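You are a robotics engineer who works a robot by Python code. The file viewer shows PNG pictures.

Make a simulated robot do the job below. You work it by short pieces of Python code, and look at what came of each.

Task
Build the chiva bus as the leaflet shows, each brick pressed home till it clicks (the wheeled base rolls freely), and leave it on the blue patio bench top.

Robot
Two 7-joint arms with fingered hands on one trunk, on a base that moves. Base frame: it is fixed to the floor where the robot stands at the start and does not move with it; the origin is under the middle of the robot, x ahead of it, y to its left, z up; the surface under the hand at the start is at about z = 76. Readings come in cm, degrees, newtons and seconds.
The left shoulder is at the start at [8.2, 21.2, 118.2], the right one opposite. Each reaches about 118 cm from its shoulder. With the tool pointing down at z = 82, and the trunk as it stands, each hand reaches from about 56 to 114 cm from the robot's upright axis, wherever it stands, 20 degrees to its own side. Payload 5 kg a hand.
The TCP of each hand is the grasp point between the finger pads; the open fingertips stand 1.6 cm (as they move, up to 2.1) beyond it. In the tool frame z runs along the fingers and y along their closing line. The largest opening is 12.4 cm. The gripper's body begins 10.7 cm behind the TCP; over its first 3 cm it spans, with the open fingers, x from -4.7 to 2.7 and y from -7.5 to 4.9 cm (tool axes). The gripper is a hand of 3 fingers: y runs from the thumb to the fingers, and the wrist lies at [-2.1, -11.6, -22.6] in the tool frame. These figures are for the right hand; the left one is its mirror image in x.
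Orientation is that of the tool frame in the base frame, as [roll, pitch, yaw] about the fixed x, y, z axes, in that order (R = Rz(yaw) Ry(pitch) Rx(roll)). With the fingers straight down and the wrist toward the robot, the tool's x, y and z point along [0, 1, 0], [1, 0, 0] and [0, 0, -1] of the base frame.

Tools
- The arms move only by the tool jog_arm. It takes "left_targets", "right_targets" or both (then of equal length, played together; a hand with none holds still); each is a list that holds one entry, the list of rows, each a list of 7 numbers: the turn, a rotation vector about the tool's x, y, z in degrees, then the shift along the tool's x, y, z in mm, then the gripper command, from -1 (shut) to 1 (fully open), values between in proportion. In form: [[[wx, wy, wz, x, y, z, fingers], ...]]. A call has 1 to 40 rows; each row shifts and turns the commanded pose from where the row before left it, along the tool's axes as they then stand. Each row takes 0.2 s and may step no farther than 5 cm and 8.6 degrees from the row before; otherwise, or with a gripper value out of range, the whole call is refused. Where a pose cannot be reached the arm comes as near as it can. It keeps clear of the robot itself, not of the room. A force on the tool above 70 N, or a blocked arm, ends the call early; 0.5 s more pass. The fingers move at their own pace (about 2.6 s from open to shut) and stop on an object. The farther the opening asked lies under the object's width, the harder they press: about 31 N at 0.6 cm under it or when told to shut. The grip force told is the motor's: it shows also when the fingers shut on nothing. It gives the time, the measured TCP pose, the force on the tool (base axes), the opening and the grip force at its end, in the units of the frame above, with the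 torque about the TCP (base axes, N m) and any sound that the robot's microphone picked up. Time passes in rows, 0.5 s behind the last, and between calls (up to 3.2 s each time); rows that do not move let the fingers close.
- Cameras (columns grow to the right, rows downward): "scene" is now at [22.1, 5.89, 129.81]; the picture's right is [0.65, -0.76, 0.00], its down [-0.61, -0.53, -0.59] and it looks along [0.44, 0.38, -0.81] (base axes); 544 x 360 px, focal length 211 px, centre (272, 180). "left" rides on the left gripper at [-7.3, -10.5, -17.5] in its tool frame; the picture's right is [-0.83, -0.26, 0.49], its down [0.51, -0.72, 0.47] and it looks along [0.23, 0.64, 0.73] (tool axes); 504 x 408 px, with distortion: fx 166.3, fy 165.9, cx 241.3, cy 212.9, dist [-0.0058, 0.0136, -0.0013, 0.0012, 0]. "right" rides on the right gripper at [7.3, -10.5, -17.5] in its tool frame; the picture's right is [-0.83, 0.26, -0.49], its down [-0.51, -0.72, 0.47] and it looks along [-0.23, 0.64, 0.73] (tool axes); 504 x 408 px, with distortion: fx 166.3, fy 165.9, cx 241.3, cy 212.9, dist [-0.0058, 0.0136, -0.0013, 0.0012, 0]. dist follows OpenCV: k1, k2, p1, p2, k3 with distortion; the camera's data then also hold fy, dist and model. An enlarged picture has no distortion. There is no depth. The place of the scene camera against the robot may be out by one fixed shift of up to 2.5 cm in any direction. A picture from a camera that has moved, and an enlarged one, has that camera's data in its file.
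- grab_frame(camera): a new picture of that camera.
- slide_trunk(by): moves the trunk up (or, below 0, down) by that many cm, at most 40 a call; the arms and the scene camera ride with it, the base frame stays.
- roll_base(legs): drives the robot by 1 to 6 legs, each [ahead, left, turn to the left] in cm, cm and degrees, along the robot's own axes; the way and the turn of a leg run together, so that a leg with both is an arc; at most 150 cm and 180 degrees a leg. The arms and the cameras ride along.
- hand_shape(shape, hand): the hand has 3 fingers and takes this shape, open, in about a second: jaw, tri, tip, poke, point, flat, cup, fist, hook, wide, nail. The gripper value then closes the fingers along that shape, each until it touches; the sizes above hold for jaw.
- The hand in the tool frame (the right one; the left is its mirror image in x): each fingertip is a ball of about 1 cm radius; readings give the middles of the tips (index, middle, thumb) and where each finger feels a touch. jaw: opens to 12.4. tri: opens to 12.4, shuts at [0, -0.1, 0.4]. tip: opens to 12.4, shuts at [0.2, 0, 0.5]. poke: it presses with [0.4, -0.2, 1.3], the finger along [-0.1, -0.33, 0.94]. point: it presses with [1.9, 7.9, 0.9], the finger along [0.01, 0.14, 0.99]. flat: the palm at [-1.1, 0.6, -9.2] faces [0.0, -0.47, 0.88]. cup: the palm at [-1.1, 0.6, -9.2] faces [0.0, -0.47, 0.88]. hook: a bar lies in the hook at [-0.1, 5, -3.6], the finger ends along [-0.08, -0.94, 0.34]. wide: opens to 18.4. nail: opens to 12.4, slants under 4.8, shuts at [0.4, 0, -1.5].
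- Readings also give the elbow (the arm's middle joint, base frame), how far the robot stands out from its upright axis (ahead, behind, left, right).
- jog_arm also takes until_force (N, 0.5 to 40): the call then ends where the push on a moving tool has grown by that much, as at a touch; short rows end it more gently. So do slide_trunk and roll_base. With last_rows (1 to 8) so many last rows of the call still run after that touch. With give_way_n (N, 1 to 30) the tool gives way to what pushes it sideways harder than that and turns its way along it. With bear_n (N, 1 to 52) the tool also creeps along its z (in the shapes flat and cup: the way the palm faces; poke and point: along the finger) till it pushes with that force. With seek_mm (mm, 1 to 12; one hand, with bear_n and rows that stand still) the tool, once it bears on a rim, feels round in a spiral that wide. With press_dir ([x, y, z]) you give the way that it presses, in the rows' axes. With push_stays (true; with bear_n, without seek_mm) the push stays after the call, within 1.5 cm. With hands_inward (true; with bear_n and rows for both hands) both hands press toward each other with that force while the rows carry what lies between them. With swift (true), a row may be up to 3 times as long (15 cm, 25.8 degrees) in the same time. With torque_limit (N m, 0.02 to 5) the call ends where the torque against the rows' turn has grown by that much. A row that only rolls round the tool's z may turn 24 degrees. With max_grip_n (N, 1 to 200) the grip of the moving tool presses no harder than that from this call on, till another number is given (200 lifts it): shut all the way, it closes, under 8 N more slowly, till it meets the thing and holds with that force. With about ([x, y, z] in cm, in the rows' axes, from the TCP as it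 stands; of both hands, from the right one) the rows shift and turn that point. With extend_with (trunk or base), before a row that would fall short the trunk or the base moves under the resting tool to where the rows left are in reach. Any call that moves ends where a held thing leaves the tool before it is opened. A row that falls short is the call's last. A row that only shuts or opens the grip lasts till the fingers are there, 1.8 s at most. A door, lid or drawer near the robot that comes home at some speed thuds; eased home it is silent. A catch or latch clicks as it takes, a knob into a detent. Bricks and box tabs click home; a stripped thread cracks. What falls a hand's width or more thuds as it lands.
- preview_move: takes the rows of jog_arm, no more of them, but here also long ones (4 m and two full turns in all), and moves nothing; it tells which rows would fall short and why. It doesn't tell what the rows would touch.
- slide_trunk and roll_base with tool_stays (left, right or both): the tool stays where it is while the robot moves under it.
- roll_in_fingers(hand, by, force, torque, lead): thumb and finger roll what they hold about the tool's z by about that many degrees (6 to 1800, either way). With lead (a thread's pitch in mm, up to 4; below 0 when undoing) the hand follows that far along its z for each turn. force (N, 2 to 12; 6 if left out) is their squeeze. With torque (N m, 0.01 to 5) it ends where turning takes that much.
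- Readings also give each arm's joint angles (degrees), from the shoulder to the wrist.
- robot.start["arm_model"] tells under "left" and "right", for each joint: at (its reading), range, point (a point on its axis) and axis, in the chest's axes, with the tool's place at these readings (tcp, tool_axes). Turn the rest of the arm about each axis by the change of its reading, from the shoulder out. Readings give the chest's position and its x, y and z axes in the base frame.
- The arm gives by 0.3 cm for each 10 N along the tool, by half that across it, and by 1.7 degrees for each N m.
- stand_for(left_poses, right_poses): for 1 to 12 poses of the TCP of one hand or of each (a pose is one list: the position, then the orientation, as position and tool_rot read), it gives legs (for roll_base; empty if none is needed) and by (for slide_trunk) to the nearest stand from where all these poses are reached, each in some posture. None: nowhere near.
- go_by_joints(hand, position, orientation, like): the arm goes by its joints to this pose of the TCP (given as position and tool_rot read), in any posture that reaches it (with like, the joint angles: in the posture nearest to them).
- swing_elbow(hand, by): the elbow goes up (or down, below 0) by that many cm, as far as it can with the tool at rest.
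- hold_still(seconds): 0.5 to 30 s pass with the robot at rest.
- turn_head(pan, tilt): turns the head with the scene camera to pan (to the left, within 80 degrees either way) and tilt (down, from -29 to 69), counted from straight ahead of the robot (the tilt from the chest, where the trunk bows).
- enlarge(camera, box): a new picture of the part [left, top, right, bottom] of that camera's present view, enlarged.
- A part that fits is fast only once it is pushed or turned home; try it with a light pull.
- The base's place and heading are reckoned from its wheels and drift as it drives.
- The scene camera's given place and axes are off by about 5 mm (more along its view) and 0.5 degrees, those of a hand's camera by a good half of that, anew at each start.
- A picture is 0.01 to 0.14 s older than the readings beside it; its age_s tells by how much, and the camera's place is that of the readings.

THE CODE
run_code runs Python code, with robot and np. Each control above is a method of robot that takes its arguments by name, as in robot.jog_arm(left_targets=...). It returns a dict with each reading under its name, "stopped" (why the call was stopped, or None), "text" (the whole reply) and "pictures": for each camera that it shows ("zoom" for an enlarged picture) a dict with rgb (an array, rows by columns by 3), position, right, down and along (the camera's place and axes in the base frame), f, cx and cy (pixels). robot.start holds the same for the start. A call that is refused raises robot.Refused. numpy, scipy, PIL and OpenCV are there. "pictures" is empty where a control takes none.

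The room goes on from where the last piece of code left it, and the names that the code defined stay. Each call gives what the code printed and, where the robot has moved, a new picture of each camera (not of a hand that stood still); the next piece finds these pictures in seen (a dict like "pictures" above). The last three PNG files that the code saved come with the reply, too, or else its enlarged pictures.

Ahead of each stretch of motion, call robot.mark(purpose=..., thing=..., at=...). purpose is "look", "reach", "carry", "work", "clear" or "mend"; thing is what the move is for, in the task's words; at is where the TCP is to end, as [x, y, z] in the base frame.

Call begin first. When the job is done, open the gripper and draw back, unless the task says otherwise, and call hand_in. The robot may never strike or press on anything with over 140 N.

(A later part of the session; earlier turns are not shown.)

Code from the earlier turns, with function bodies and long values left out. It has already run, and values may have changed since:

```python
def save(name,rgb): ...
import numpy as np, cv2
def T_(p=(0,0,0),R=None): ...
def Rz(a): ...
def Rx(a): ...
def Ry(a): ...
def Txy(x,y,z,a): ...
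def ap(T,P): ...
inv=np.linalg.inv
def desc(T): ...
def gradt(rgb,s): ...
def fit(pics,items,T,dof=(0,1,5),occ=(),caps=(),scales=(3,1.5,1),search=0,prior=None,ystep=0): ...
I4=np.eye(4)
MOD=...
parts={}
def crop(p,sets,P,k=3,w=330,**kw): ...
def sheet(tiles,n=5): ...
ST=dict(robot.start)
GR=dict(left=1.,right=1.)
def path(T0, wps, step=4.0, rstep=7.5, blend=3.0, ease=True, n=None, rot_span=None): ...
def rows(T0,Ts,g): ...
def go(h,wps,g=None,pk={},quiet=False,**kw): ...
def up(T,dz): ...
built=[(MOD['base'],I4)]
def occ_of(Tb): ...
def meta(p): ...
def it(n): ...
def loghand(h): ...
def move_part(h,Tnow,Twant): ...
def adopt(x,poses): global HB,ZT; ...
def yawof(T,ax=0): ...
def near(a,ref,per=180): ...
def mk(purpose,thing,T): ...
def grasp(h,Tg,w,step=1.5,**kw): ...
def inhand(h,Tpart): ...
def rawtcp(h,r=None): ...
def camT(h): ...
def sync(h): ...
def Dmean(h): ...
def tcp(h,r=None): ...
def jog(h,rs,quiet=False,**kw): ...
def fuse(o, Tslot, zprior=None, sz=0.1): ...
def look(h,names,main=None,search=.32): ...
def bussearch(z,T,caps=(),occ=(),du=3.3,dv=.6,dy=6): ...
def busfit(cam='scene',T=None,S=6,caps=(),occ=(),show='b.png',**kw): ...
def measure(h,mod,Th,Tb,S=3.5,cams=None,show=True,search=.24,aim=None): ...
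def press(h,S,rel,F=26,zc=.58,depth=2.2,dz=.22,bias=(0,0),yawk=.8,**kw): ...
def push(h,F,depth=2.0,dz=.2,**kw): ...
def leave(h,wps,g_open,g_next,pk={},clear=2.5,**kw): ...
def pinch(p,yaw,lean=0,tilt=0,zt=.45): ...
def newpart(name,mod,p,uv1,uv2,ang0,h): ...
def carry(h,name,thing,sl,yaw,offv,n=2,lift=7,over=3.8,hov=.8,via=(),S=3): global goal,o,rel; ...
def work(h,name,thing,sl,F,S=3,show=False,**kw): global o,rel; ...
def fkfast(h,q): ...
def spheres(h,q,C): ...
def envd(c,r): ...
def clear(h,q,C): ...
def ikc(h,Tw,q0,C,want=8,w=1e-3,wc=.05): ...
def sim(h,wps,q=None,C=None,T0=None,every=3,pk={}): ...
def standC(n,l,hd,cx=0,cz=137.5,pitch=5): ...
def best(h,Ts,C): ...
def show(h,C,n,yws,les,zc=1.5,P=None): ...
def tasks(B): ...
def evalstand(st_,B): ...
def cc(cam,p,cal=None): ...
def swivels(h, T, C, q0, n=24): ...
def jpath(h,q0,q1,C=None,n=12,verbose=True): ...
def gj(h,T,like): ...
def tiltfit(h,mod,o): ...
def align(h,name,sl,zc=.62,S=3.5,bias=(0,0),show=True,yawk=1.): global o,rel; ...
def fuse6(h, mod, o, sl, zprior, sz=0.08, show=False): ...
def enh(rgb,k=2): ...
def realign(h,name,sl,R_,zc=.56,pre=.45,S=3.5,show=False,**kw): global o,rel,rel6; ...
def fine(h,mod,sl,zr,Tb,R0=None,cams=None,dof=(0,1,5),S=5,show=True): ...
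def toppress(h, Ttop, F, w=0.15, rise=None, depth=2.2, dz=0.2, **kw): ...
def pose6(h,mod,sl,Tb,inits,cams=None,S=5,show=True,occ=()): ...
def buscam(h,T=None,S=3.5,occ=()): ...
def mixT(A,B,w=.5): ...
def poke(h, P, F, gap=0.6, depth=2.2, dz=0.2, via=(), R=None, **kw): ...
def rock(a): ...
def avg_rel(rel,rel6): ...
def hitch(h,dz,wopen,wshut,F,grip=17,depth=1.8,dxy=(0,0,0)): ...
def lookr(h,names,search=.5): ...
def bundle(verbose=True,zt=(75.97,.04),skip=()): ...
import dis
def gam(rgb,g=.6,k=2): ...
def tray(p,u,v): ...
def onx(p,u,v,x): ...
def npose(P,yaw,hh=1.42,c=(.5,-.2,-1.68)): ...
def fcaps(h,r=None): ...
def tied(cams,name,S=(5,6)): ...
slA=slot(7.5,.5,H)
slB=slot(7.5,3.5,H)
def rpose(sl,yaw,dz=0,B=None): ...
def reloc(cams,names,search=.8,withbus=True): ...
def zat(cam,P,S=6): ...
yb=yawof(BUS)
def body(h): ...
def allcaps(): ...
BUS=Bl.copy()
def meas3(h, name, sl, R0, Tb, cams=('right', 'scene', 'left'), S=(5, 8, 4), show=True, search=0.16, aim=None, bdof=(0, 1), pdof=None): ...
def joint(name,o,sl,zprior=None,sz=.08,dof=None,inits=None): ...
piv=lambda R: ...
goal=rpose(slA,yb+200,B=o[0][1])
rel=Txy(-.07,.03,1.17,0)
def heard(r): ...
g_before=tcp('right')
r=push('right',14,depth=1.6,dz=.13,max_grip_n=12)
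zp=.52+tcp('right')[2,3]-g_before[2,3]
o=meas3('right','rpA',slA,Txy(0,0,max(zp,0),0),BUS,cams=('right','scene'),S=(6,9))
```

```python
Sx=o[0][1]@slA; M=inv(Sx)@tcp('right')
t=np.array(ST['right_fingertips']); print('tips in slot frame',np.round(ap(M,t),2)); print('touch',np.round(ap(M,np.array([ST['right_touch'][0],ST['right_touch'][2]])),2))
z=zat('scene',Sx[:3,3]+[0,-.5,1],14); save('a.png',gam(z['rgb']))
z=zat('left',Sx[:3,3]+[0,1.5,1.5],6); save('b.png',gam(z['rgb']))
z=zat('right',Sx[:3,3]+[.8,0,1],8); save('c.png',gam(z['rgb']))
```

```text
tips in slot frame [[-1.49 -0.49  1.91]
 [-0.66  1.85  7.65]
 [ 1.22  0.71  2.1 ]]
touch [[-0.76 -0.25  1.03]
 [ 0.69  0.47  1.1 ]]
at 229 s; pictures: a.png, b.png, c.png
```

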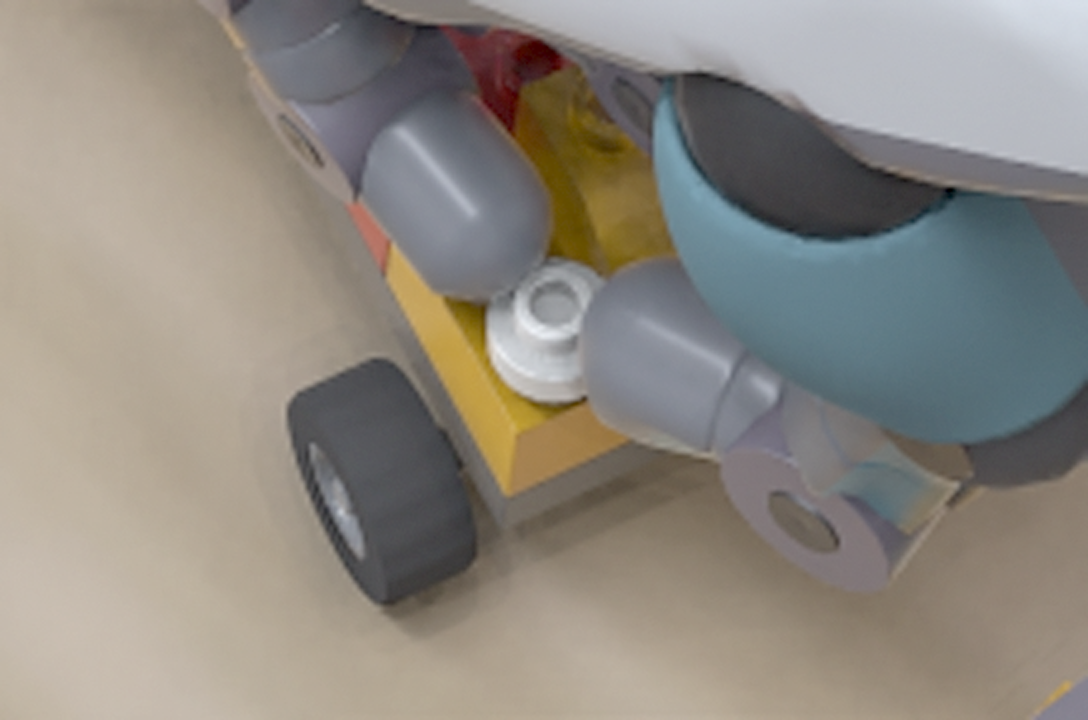

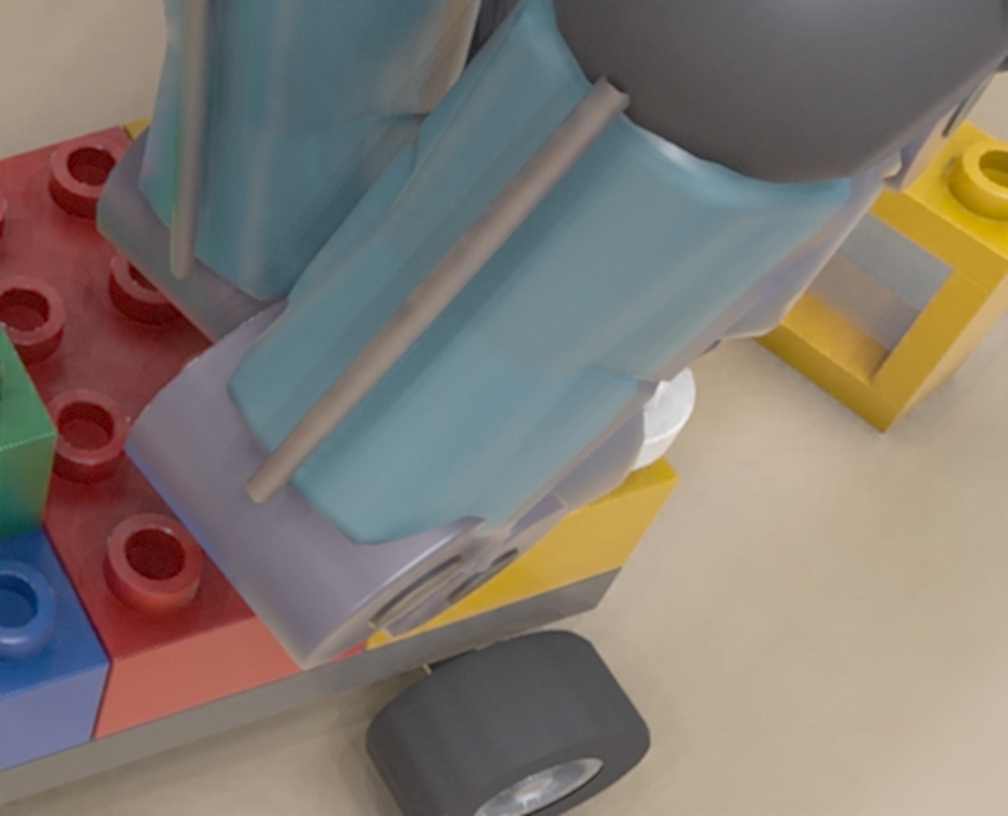

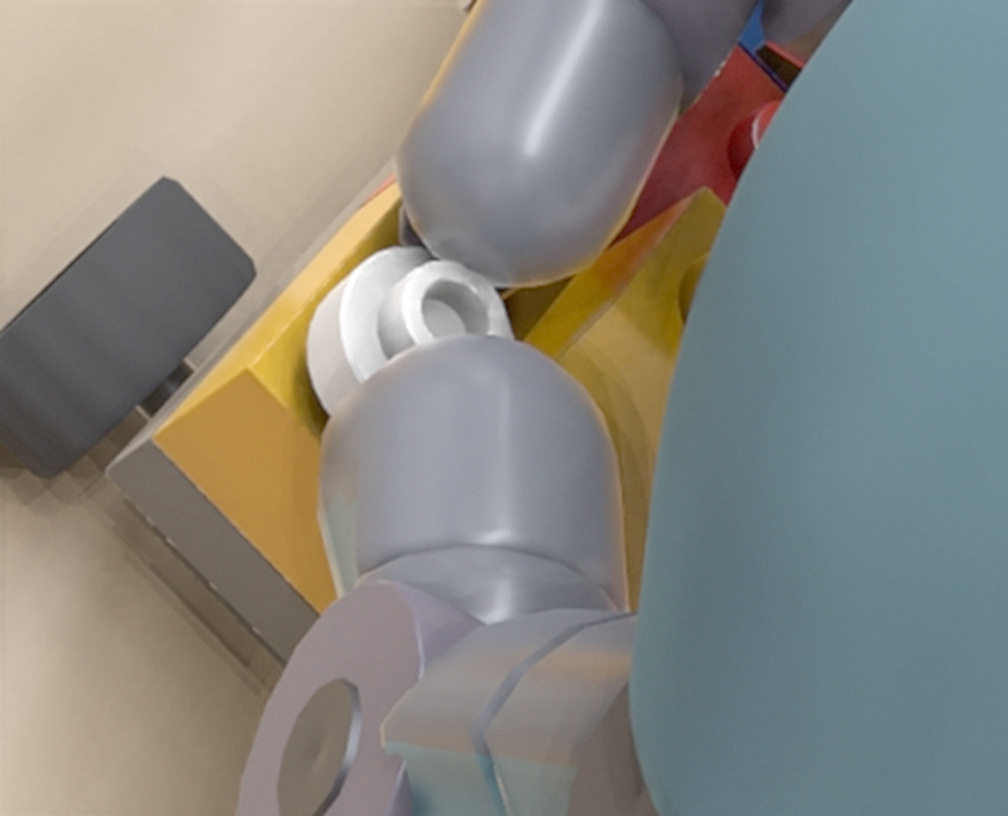

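```python
o=meas3('right','rpA',slA,Txy(.1,0,.49,0),BUS,cams=('right','scene','left'),S=(6,9,4),show=False)
R6=joint('rpA',o[:2],slA,None,inits=[I4,piv(Rx(6)),piv(Rx(-6)),piv(Ry(6)),piv(Ry(-6))])
R6=joint('rpA',o[:2],slA,.44,sz=.05,inits=[I4,piv(Rx(6)),piv(Rx(-6)),piv(Ry(6)),piv(Ry(-6))])
tl=[]
for T1,T2,z in o:
    for R_ in (R6,Txy(0,0,.44,0)):
        tl.append(crop(z,[(it('rpA'),T2@slA@R_)],(T2@slA)[:3,3]+[0,0,.8],k=4,w=440,caps=[]))
save('a.png',sheet([tl[0],tl[2],tl[4],tl[1],tl[3],tl[5]],3))
```

```text
right rel [ 0.13 -0.    0.49] yaw 0.0 sc 0.84 0.48 bus d [-0.08  0.02] dxy/dz [ 0.7  -0.16]
scene rel [ 0.13 -0.02  0.49] yaw 0.0 sc 0.72 0.38 bus d [0.05 0.05] dxy/dz [ 0.37 -0.27]
left rel [ 0.04 -0.02  0.49] yaw 0.0 sc 0.86 0.42 bus d [-0.04  0.22] dxy/dz [-0.64 -0.46]
  joint p=[0.168 0.030 0.519] rpy=[3.02 -2.42 -0.00] 0.799
  joint p=[0.199 0.035 0.511] rpy=[3.93 -4.86 -0.00] 0.789
  joint p=[0.146 0.017 0.501] rpy=[2.22 -1.71 -0.00] 0.797
  joint p=[0.165 0.029 0.515] rpy=[2.94 -2.40 0.00] 0.798
  joint p=[0.179 0.035 0.527] rpy=[3.52 -2.97 -0.00] 0.796
  joint p=[0.126 0.039 0.453] rpy=[3.12 -2.04 -0.00] 0.794
  joint p=[0.138 0.063 0.456] rpy=[4.61 -2.90 0.00] 0.786
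  joint p=[0.121 0.021 0.449] rpy=[1.89 -1.73 -0.00] 0.795
  joint p=[0.124 0.037 0.452] rpy=[2.90 -1.92 0.00] 0.794
  joint p=[0.141 0.067 0.454] rpy=[4.77 -3.03 -0.00] 0.79
at 229 s; pictures: a.png
```

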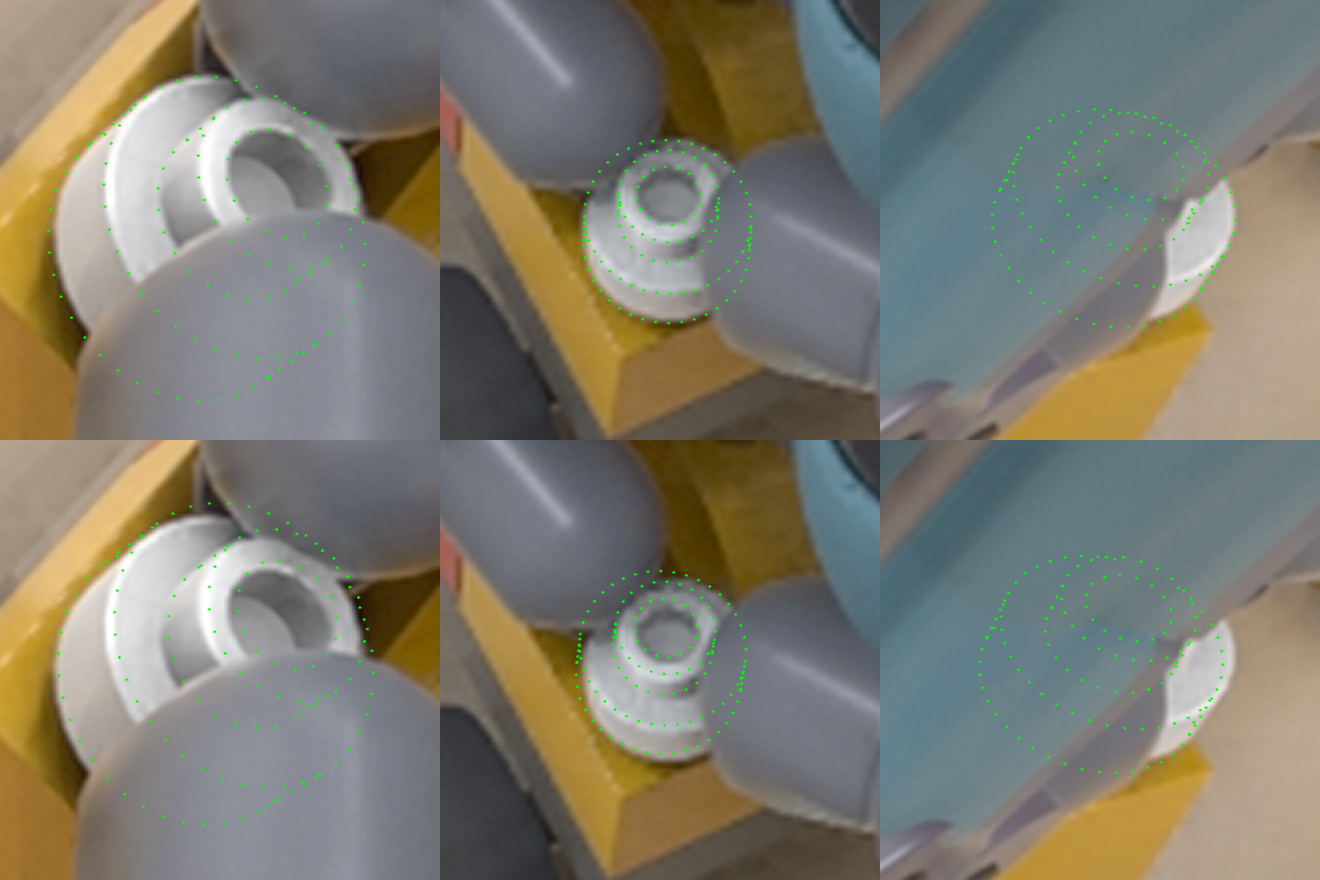

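```python
def adjust(h,Sx,R_,dz_end=0,turn=0,lift=.2,Rt=None,tgt=(0,0)):
    # move so the part (now at R_ in slot frame Sx) is centred, level as Rt says; turn about its axis
    g0=tcp(h); Tn=Sx@R_; Rn=T_((tgt[0],tgt[1],R_[2,3]+dz_end),Rz(turn)@(R_[:3,:3] if Rt is None else Rt))
    g1=Sx@Rn@inv(Tn)@g0; mid=path(g0,[g1],n=2,ease=False)[0]
    Ts=[up(g0,lift*.7),up(mid,lift),up(g1,lift*.7),g1] if lift else [mid,g1]
    return rows(g0,Ts,GR[h])
Sx=o[0][1]@slA; g_before=tcp('right')
r=jog('right',adjust('right',Sx,Txy(.125,.02,.45,0),dz_end=.12,turn=-8,lift=.2))
zp=.45+tcp('right')[2,3]-g_before[2,3]; print(zp)
o=meas3('right','rpA',slA,Txy(0,0,zp,0),BUS,cams=('right','scene'),S=(6,9))
```

```text
t=230.5 stopped=None
 right p=[40.2, 61.24, 81.64] rot=[-179.8, -0.1, -169.9] F=[1.1, 0.5, 1.0] M=[-0.02, 0.01, 0.01] w=0.54 gf=5.0 tips=[[0.61, 1.08, -1.43], [-1.32, -0.3, -6.93], [0.36, -1.69, -1.59]] q=[36.6, 11.9, -58.3, 109.6, 35.2, -74.0, -12.2] elbow=[40.85, 7.62, 92.13]
  # left_touch: [[0.0, 3.02, 0.5], -, [-0.06, -3.27, 0.38]]
  # right_touch: [[0.59, 0.54, -0.49], -, [0.44, -1.05, -0.61]]
  # right joints allow a turn about the tool's z of: [90.0, -180.0]
0.4839237692760179
right rel [-0.14  0.04  0.48] yaw 0.0 sc 0.82 0.45 bus d [ 0.06 -0.07] dxy/dz [ 0.66 -0.25]
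scene rel [-0.09  0.08  0.48] yaw 0.0 sc 0.77 0.39 bus d [ 0.12 -0.01] dxy/dz [ 0.37 -0.27]
at 230 s; pictures: scene, right, right_m.png, scene_m.png
```

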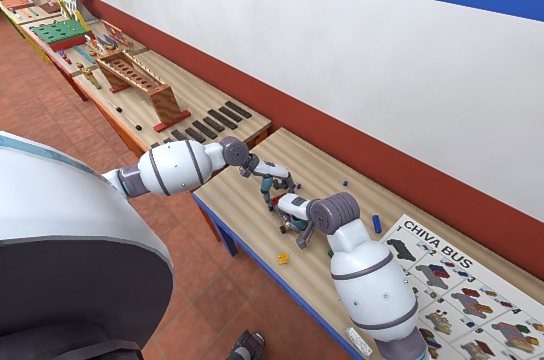

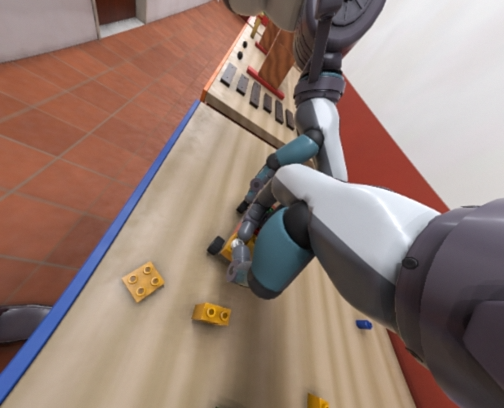

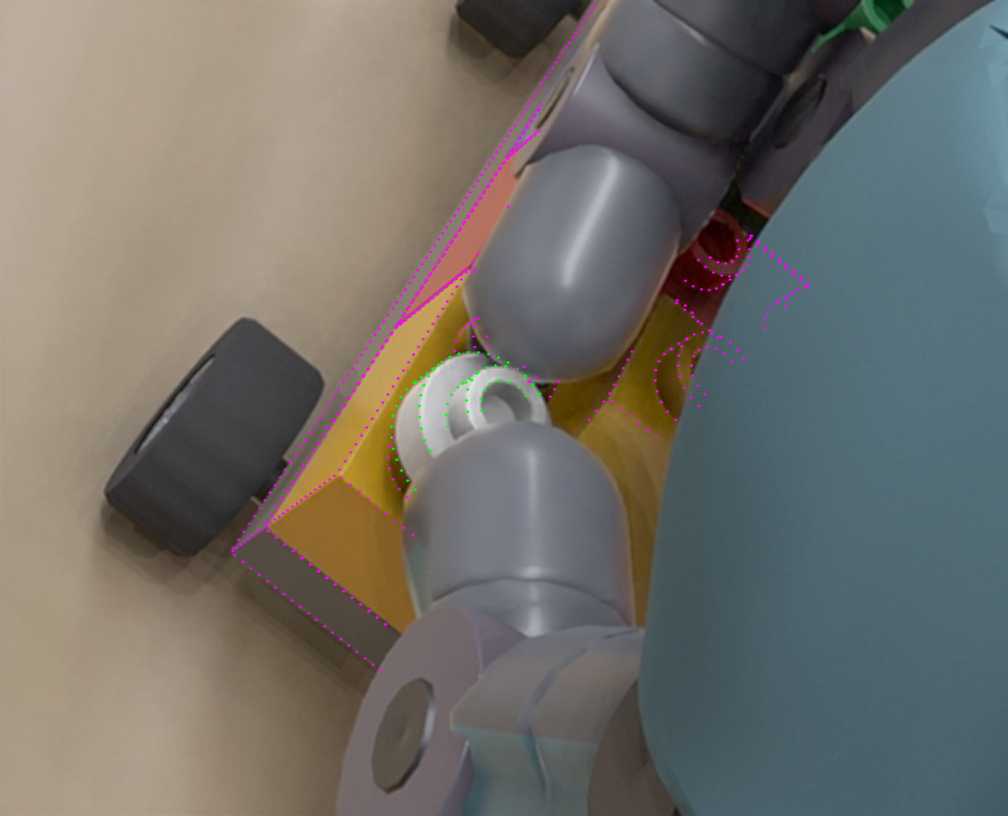

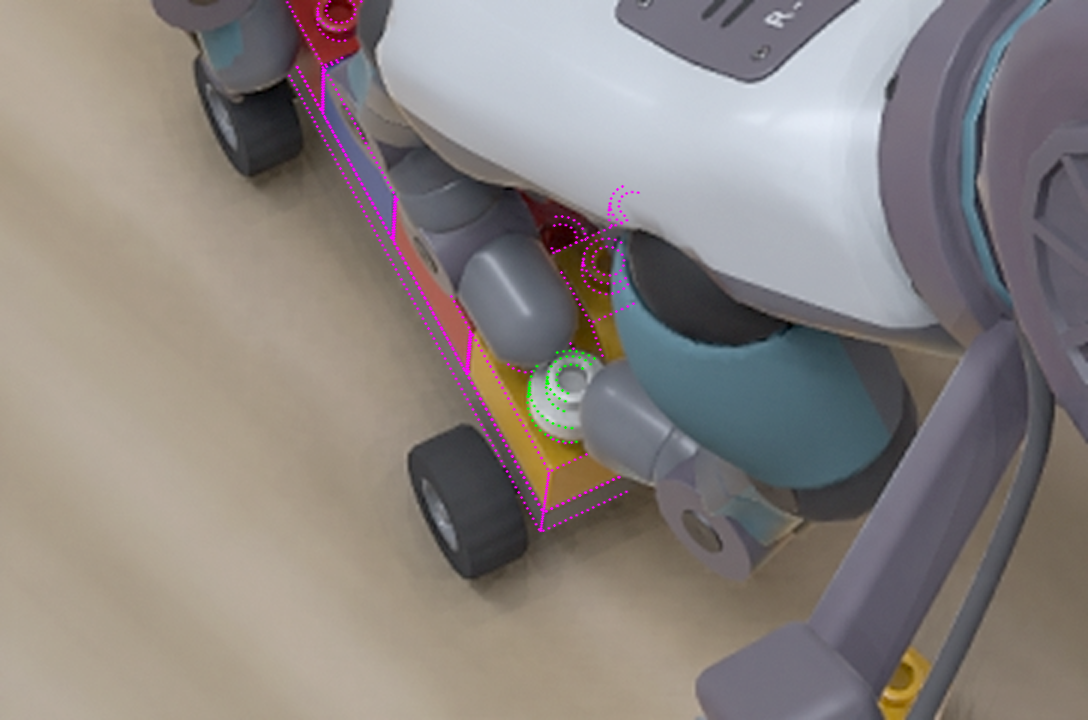

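```python
g_before=tcp('right')
r=jog('right',[[0,0,0,0,0,0,-1]]*3,bear_n=18,seek_mm=2,max_grip_n=14); print(r['text'][-900:])
zp=.62+tcp('right')[2,3]-g_before[2,3]; print(zp)
o=meas3('right','rpA',slA,Txy(0,0,max(zp,0),0),BUS,cams=('right','scene'),S=(6,9))
```

```text
t=247.4 stopped=None
 right p=[40.15, 61.26, 81.29] rot=[-179.1, -0.7, -170.7] F=[-2.9, -1.6, 2.1] M=[0.02, -0.05, -0.06] w=0.57 gf=14.5 tips=[[0.61, 1.08, -1.43], [-1.28, -0.3, -7.08], [0.36, -1.69, -1.59]] q=[36.7, 11.6, -58.4, 108.9, 35.2, -74.4, -11.4] elbow=[40.76, 7.9, 92.07]
  # left_touch: [[0.07, 3.06, 0.47], -, [0.19, -3.33, 0.36]]
  # right_touch: [[0.57, 0.56, -0.62], -, [0.34, -1.04, -0.65]]
  # right joints allow a turn about the tool's z of: [130.0, -180.0]
  # the right tool went since the first touch: [-0.03, 0.04, -0.2]
3]
right_position: [40.15, 61.26, 81.29]
right_tool_rot: [-179.1, -0.7, -170.7]
right_force: [-2.9, -1.6, 2.1]
right_mean force: [-0.53, -1.16, 5.92]
right_torque: [0.02, -0.05, -0.06]
right_gripper_width: 0.57
right_grip_force: 14.5
right_shape: nail
right_fingertips: [[0.61, 1.08, -1.43], [-1.28, -0.3, -7.08], [0.36, -1.69, -1.59]]
right_touch: [[0.57, 0.56, -0.62], -, [0.34, -1.04, -0.65]]
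right_joint angles: [36.7, 11.6, -58.4, 108.9, 35.2, -74.4, -11.4]
right_elbow: [40.76, 7.9, 92.07]
right joints allow a turn about the tool's z of: [130.0, -180.0]
the right tool went since the first touch: [-0.03, 0.04, -0.2]
trunk travel left (down, up): [-53.3, 3.0]
robot x, y, heading: [8.85, 24.97, 22.1]
stands out: [56.2, 26.0, 68.6, 36.0]
chest position: [9.72, 25.39, 135.44]
chest axes: [[0.8998, 0.3668, -0.2363], [-0.3775, 0.926, 0.0], [0.2188, 0.0892, 0.9717]]
head pan, tilt: [40.8, 54.0]
0.3256742958867562
right rel [ 0.11 -0.21  0.33] yaw 0.0 sc 0.61 0.42 bus d [0.17 0.14] dxy/dz [ 0.63 -0.25]
scene rel [ 0.05 -0.14  0.33] yaw 0.0 sc 0.61 0.35 bus d [0.25 0.1 ] dxy/dz [ 0.37 -0.27]
at 248 s; pictures: scene, right, right_m.png, scene_m.png
```

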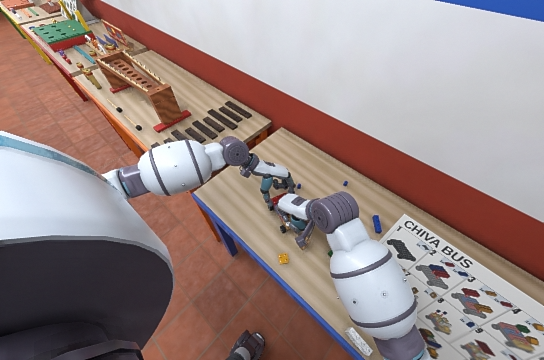

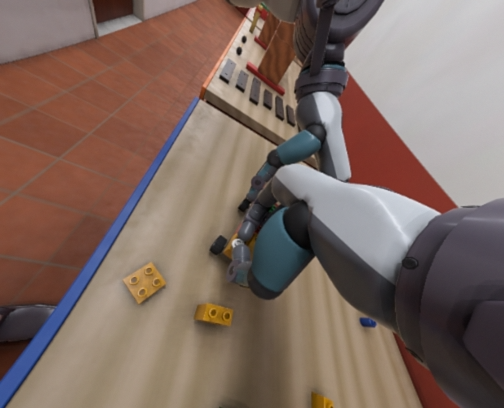

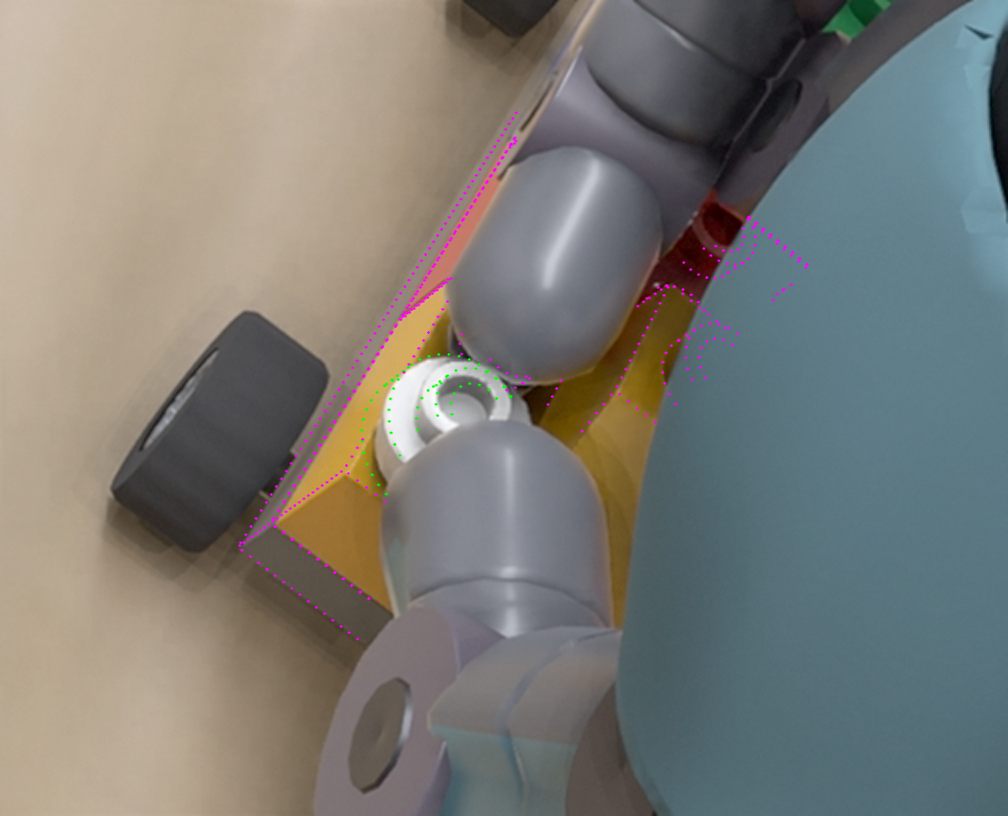

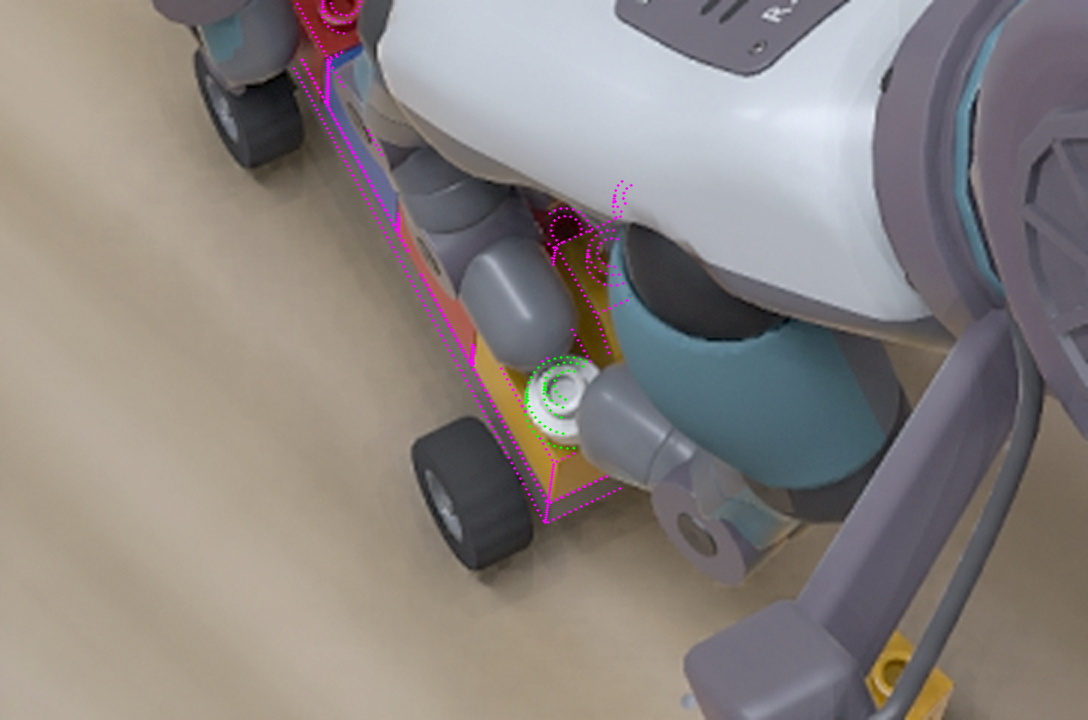

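```python
cp=allcaps(); z=zat('left',BUS[:3,3]+[0,0,2],3.5); cpp=[k for k in cp if np.linalg.norm(np.array(k[0])-z['position'])>3]
Bl,s=fit([z],built,BUS,caps=cpp,search=.24); print(desc(Bl),s); BUS=Bl.copy()
o=meas3('right','rpA',slA,Txy(0,0,.45,0)@piv(Rx(14)),BUS,cams=('right','scene','left'),S=(6,9,4),show=False)
R6=joint('rpA',o[:2],slA,None,inits=[I4,piv(Rx(6)),piv(Rx(-6)),piv(Ry(6)),piv(Ry(-6))])
tl=[]
for T1,T2,z in o:
    tl.append(crop(z,[(it('rpA'),T2@slA@R6),(built,T2)],(T2@slA)[:3,3]+[0,0,.8],k=3,w=440,caps=[]))
save('a.png',sheet(tl,3))
Sx=o[0][1]@slA; M=inv(Sx)@tcp('right')
t=np.array(ST['right_fingertips']); print('tips in slot frame',np.round(ap(M,t),2)); print('touch',np.round(ap(M,np.array([ST['right_touch'][0],ST['right_touch'][2]])),2))
```

```text
p=[42.205 66.535 79.174] rpy=[0.00 0.00 -90.53] 0.5946959054682125
right rel [ 0.17 -0.12  0.47] yaw 0.0 sc 0.81 0.47 bus d [-0.11 -0.19] dxy/dz [ 0.63 -0.26]
scene rel [ 0.24 -0.14  0.47] yaw 0.0 sc 0.69 0.42 bus d [ 0.   -0.23] dxy/dz [ 0.37 -0.28]
left rel [-0.12 -0.16  0.47] yaw 0.0 sc 0.73 0.45 bus d [-0.   -0.01] dxy/dz [-0.63 -0.45]
  joint p=[0.015 0.027 0.203] rpy=[20.67 -3.86 -0.03] 0.784
  joint p=[0.010 0.022 0.195] rpy=[19.50 -3.47 -0.00] 0.795
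  joint p=[0.133 -0.108 0.413] rpy=[10.76 0.41 0.00] 0.681
  joint p=[0.127 -0.094 0.501] rpy=[14.86 4.97 0.05] 0.721
  joint p=[0.016 -0.003 0.219] rpy=[18.28 -2.90 -0.09] 0.781
tips in slot frame [[-1.54 -0.33  1.67]
 [-0.61  1.83  7.32]
 [ 1.14  0.4   1.87]]
touch [[-1.02 -0.21  0.87]
 [ 0.52  0.29  0.92]]
at 248 s; pictures: a.png
```

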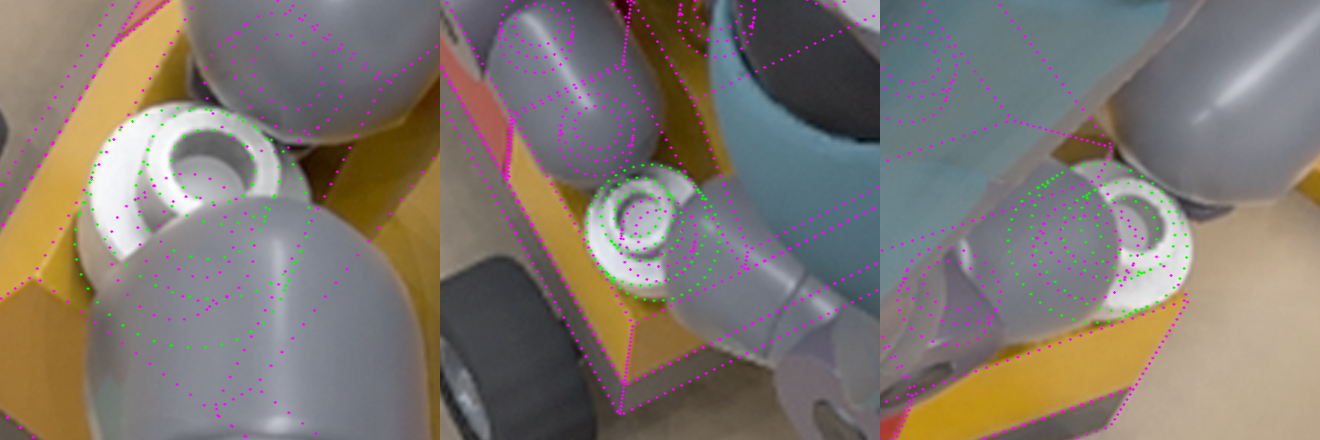

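```python
mk('work','white round plate',goal)
g_before=tcp('right')
r=push('right',16,depth=1.5,dz=.13,max_grip_n=9); print(heard(r),ST['left_force'])
print(tcp('right')[:3,3]-g_before[:3,3])
o=meas3('right','rpA',slA,Txy(0,0,.1,0)@piv(Rx(8)),BUS,cams=('right','scene','left'),S=(6,9,4),show=False)
R6=joint('rpA',o[:2],slA,None,inits=[I4,piv(Rx(8)),piv(Rx(-8))])
def showrel(name,o,sl,R_,k=3,w=440,bus=False):
    tl=[crop(z,[(it(name),T2@sl@R_)]+([(built,T2)] if bus else []),(T2@sl)[:3,3]+[0,0,.8],k=k,w=w,caps=[]) for T1,T2,z in o]; save('a.png',sheet(tl,len(tl)))
showrel('rpA',o,slA,R6)
```

```text
t=249.5 stopped=stopped in row 8 (right hand): the force on the tool changed by as much as was asked; the commanded pose now lies on the row's line, as far along as the tool got
 right p=[40.21, 61.23, 81.21] rot=[-179.1, -0.7, -170.7] F=[-0.8, -1.4, 2.7] M=[0.04, -0.02, -0.04] w=0.66 gf=8.9 tips=[[0.61, 1.08, -1.43], [-1.28, -0.3, -7.08], [0.39, -1.71, -1.6]] q=[36.7, 11.6, -58.4, 108.8, 35.2, -74.3, -11.4] elbow=[40.76, 7.9, 92.07]
  # left_touch: [[-0.02, 3.1, 0.56], -, [-0.02, -3.28, 0.32]]
  # right_touch: [[0.61, 0.54, -0.8], -, [0.24, -1.1, -0.64]]
  # right joints allow a turn about the tool's z of: [130.0, -180.0]
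  # stopped in row 8 (right hand): the force on the tool changed by as much as was asked; the commanded pose now lies on the row's line, as far along as the tool got
[] [1.0, 2.0, 0.0]
[ 0.10186677  0.04144693 -0.11745189]
right rel [-0.08 -0.09  0.11] yaw 0.0 sc 0.7 0.49 bus d [-0.05 -0.16] dxy/dz [ 0.64 -0.26]
scene rel [ 0.   -0.01  0.11] yaw 0.0 sc 0.73 0.41 bus d [-0.02 -0.19] dxy/dz [ 0.37 -0.28]
left rel [ 0.07 -0.07  0.11] yaw 0.0 sc 0.67 0.43 bus d [-0.03  0.04] dxy/dz [-0.63 -0.44]
  joint p=[0.078 -0.011 0.318] rpy=[17.29 -4.90 -0.01] 0.818
  joint p=[0.081 -0.011 0.272] rpy=[16.60 -6.55 0.00] 0.809
  joint p=[0.077 -0.008 0.321] rpy=[17.20 -4.83 -0.00] 0.807
at 250 s; pictures: scene, a.png
```

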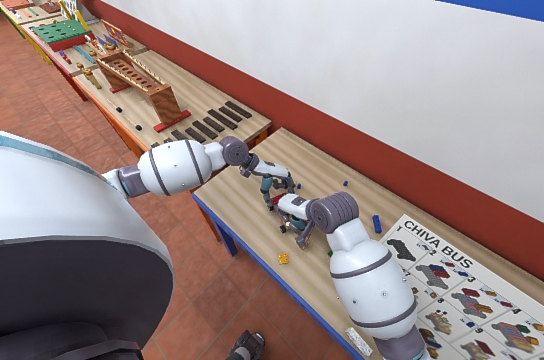

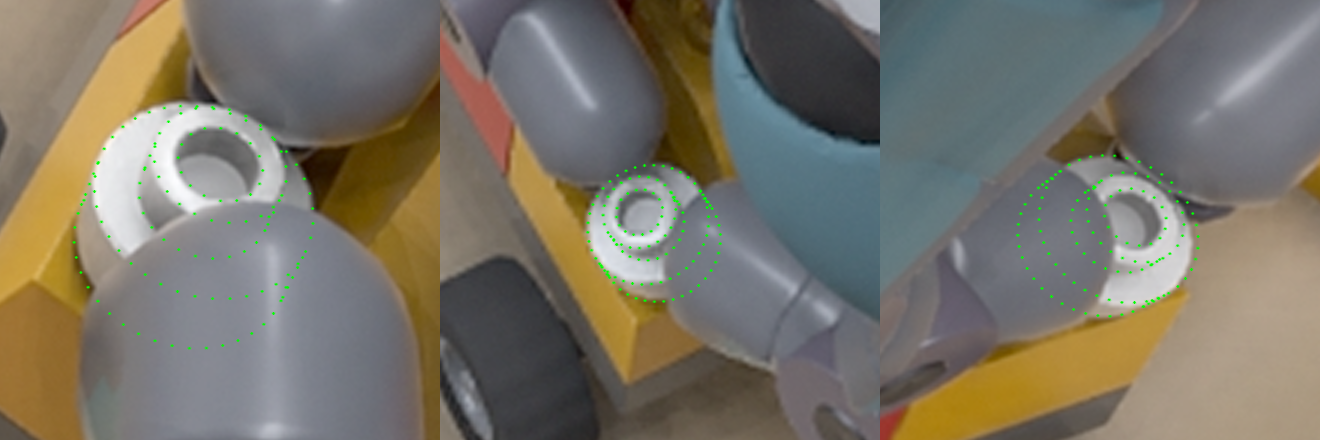

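```python
Sx=o[0][1]@slA; inh=inv(tcp('right'))@Sx@T_((.07,-.01,.3),Rx(17.2)@Ry(-5)); print(desc(inh), np.round(inh[:3,2],3))
def rpose(sl,yaw,dz=0,B=None):
    B=BUS if B is None else B
    best_=None
    for a in np.arange(0,360,.5):
        T=B@sl@Txy(0,0,dz,a)@inv(inh); e=abs(near(yawof(T,1)-yaw,0,360))
        if best_ is None or e<best_[0]: best_=(e,T)
    return best_[1]
Br=o[0][1]; yb=yawof(Br)
for turn in (20,25,30):
    G=rpose(slB,yb+180-turn,B=Br); M=inv(Br@slB)@G
    t=np.array(ST['right_fingertips'])+[0,-.2,0]
    print(turn,desc(G),'tips',np.round(ap(M,t[[0,2]]),2).tolist(),'nails',np.round(ap(M,np.array([[1.05,.36,-.55],[.15,.36,-.55],[.85,-1.25,-.6],[-.15,-1.25,-.6]])),2).tolist())
G=rpose(slB,yb+180-25,B=Br)
sim('right',[up(tcp('right'),3.2),up(G,3.6),up(G,1.3)],every=2)
```

```text
p=[0.596 -0.545 -0.151] rpy=[-162.07 3.79 -78.59] [ 0.289  0.123 -0.949]
20 p=[45.202 61.108 80.846] rpy=[172.65 -16.81 161.37] tips [[-1.06, 0.77, 1.39], [1.64, 0.06, 1.15]] nails [[-0.89, -0.01, 0.62], [-0.63, 0.81, 0.36], [0.68, -0.37, 0.41], [0.97, 0.54, 0.12]]
25 p=[45.230 61.046 80.846] rpy=[172.65 -16.81 156.37] tips [[-0.99, 0.86, 1.39], [1.64, -0.09, 1.15]] nails [[-0.89, 0.07, 0.62], [-0.55, 0.86, 0.36], [0.64, -0.43, 0.41], [1.02, 0.45, 0.12]]
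30 p=[45.253 60.982 80.846] rpy=[172.65 -16.81 151.37] tips [[-0.91, 0.95, 1.39], [1.62, -0.23, 1.15]] nails [[-0.88, 0.15, 0.62], [-0.48, 0.91, 0.36], [0.6, -0.48, 0.41], [1.05, 0.36, 0.12]]
0 [40.2 61.4 82.9] e=0.00 [ 38.  11. -58. 110.  36. -76. -11.] elbow [41.  9. 92.] clear 6.3 leaflet/fa
2 [41.4 61.3 84.4] e=0.00 [ 35.  12. -54. 112.  34. -75.  -4.] elbow [40.  8. 91.] clear 6.8 leaflet/fa
4 [43.2 61.2 84.4] e=0.00 [ 30.  11. -49. 113.  30. -72.   3.] elbow [37.  6. 90.] clear 6.8 leaflet/wr
6 [45.  61.1 84. ] e=0.00 [ 26.  11. -44. 113.  26. -68.  11.] elbow [33.  5. 89.] clear 5.2 leaflet/wr
8 [45.2 61.  82.1] e=0.00 [ 24.  11. -44. 112.  25. -65.  11.] elbow [32.  5. 89.] clear 4.3 leaflet/wr
worst (np.float64(4.327265477394061), 'leaflet/wr', 8)
at 250 s; pictures: none, as the robot has not moved
```

```python
G=rpose(slB,yb+180-22,B=Br); goal=G
mk('mend','white round plate',G)
T0=tcp('right')
r=go('right',[up(T0,3.2),up(G,3.6),up(G,1.2)],pk=dict(step=1.6,rstep=5,blend=1.0),max_grip_n=10)
Tp=tcp('right')@inh; R0=inv(Br@slB)@Tp; print(desc(R0))
o=meas3('right','rpA',slB,Txy(0,0,R0[2,3],0),BUS,cams=('right','scene','left'),S=(6,9,4),show=False,search=.32)
R6=joint('rpA',o[:2],slB,None,inits=[I4,piv(Rx(8)),piv(Rx(-8))])
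showrel('rpA',o,slB,R6,bus=True)
```

```text
t=253.1 stopped=None
 right p=[45.44, 61.01, 81.91] rot=[172.8, -16.9, 159.3] F=[0.1, -1.2, 0.6] M=[0.01, 0.01, -0.01] w=0.52 gf=10.1 tips=[[0.61, 1.08, -1.43], [-1.28, -0.3, -7.08], [0.27, -1.74, -1.64]] q=[27.4, 13.4, -46.9, 110.5, 29.8, -63.4, 11.3] elbow=[35.45, 3.78, 89.65]
  # left_touch: [[-0.08, 3.07, 0.47], -, [0.0, -3.31, 0.38]]
  # right_touch: [[0.59, 0.54, -0.53], -, [0.56, -1.13, -0.61]]
  # right joints allow a turn about the tool's z of: [110.0, -210.0]
p=[0.194 0.191 1.109] rpy=[-0.12 -0.16 -31.85]
Traceback (most recent call last):
  File "code128", line 7, in <module>
    o=meas3('right','rpA',slB,Txy(0,0,R0[2,3],0),BUS,cams=('right','scene','left'),S=(6,9,4),show=False,search=.32)
  File "code117", line 12, in meas3
    T2,s2=fit([z],built,Tb,caps=cpp,occ=[(item[0][0],Tb@sl@R0)],search=.32,dof=bdof)
          ~~~^^^^^^^^^^^^^^^^^^^^^^^^^^^^^^^^^^^^^^^^^^^^^^^^^^^^^^^^^^^^^^^^^^^^^^^
IndexError: only integers, slices (`:`), ellipsis (`...`), numpy.newaxis (`None`) and integer or boolean arrays are valid indices
at 253 s; pictures: scene, right, 942_zoom.png
```

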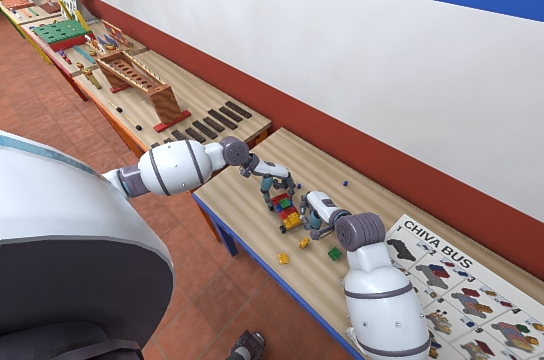

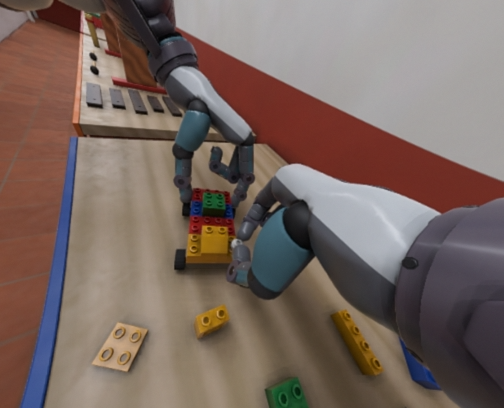

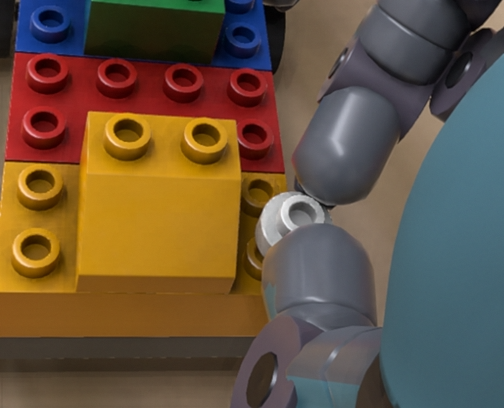

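```python
def allnames(co):
    s=set(co.co_names)
    for c_ in co.co_consts:
        if hasattr(c_,'co_names'): s|=allnames(c_)
    return s
import types
used={}
for n,f in list(globals().items()):
    if isinstance(f,types.FunctionType):
        for m in allnames(f.__code__):
            if m in globals() and not isinstance(globals()[m],(types.FunctionType,types.ModuleType)): used.setdefault(m,[]).append(n)
print({k:(type(globals()[k]).__name__,v[:4]) for k,v in used.items()})
dis.dis(gradt) if 'G' in allnames(gradt.__code__) else None
```

```text
{'robot': ('Robot', ['Z', 'mosaic', 'zoom_at', 'jog']), 'T': ('ndarray', ['proj', 'mosaic', 'tips', 'ap']), 'inv': ('_ArrayFunctionDispatcher', ['proj', 'mosaic', 'samples', 'pj']), 'Rot': ('type', ['Rm', 'corr', 'Rz', 'Rx']), 'known': ('list', ['res']), 'pairs': ('list', ['res']), 'x': ('float', ['minimize', 'fit', 'ik', 'bundle']), 'G': ('ndarray', ['studs_of', 'edges', 'blocked']), 'cal0': ('ndarray', ['cl', 'cr']), 'init': ('dict', ['add']), 'ZT': ('float64', ['add', 'bundle', 'adopt', 'busfit']), 'AMN': ('dict', ['fk', 'fkfast']), 'r_': ('float', ['ik', 'path', 'spheres', 'ikc']), 'AM': ('dict', ['ik', 'ikc', 'evalstand', 'swivels']), 'ST': ('dict', ['upd', 'tcp', 'jog', 'sim']), 'CAMP': ('dict', ['tcp', 'sync']), 'DFIX': ('dict', ['tcp']), 'Slerp': ('type', ['path']), 'GR': ('dict', ['plan', 'jog', 'go2', 'leave']), 'LV': ('ndarray', ['nl', 'f', 'envd', 'standC']), 'NV': ('ndarray', ['nl', 'f', 'envd', 'standC']), 'A0S': ('ndarray', ['cc']), 'CAL': ('dict', ['cc', 'bundle', 'adopt']), 'built': ('list', ['occ_of', 'measure', 'busfit', 'bussearch']), 'OBS': ('list', ['observe', 'bundle']), 'MOD': ('dict', ['it', 'measure', 'tiltfit', 'fuse6']), 'parts': ('dict', ['it', 'adopt', 'look', 'newpart']), 'I4': ('ndarray', ['it',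 'measure', 'tiltfit', 'fuse6']), 'HB': ('float64', ['bundle', 'adopt', 'busfit', 'carry']), 'OBJ': ('dict', ['bundle', 'adopt', 'newpart']), 'HIST': ('list', ['loghand', 'sync', 'Dmean']), 'BUS': ('ndarray', ['busfit', 'carry', 'buscam', 'rpose']), 'rel': ('ndarray', ['carry', 'work', 'align', 'realign']), 'goal': ('ndarray', ['carry', 'work']), 'o': ('list', ['carry', 'work', 'align', 'realign']), 'inh': ('ndarray', ['carry', 'rpose']), 'HS': ('ndarray', ['spheres']), 'WR': ('float', ['envd']), 'LEAF': ('ndarray', ['envd']), 'ENV': ('dict', ['envd']), 'EN': ('list', ['clear']), 'SN': ('list', ['clear']), 'seeds': ('dict', ['best']), 'HI': ('tuple', ['evalstand']), 'sl': ('ndarray', ['tiltfit']), 'rel6': ('ndarray', ['realign']), 'g0': ('ndarray', ['rock']), 'Sx': ('ndarray', ['rock']), 'Ti': ('ndarray', ['tray'])}
at 253 s; pictures: none, as the robot has not moved
```

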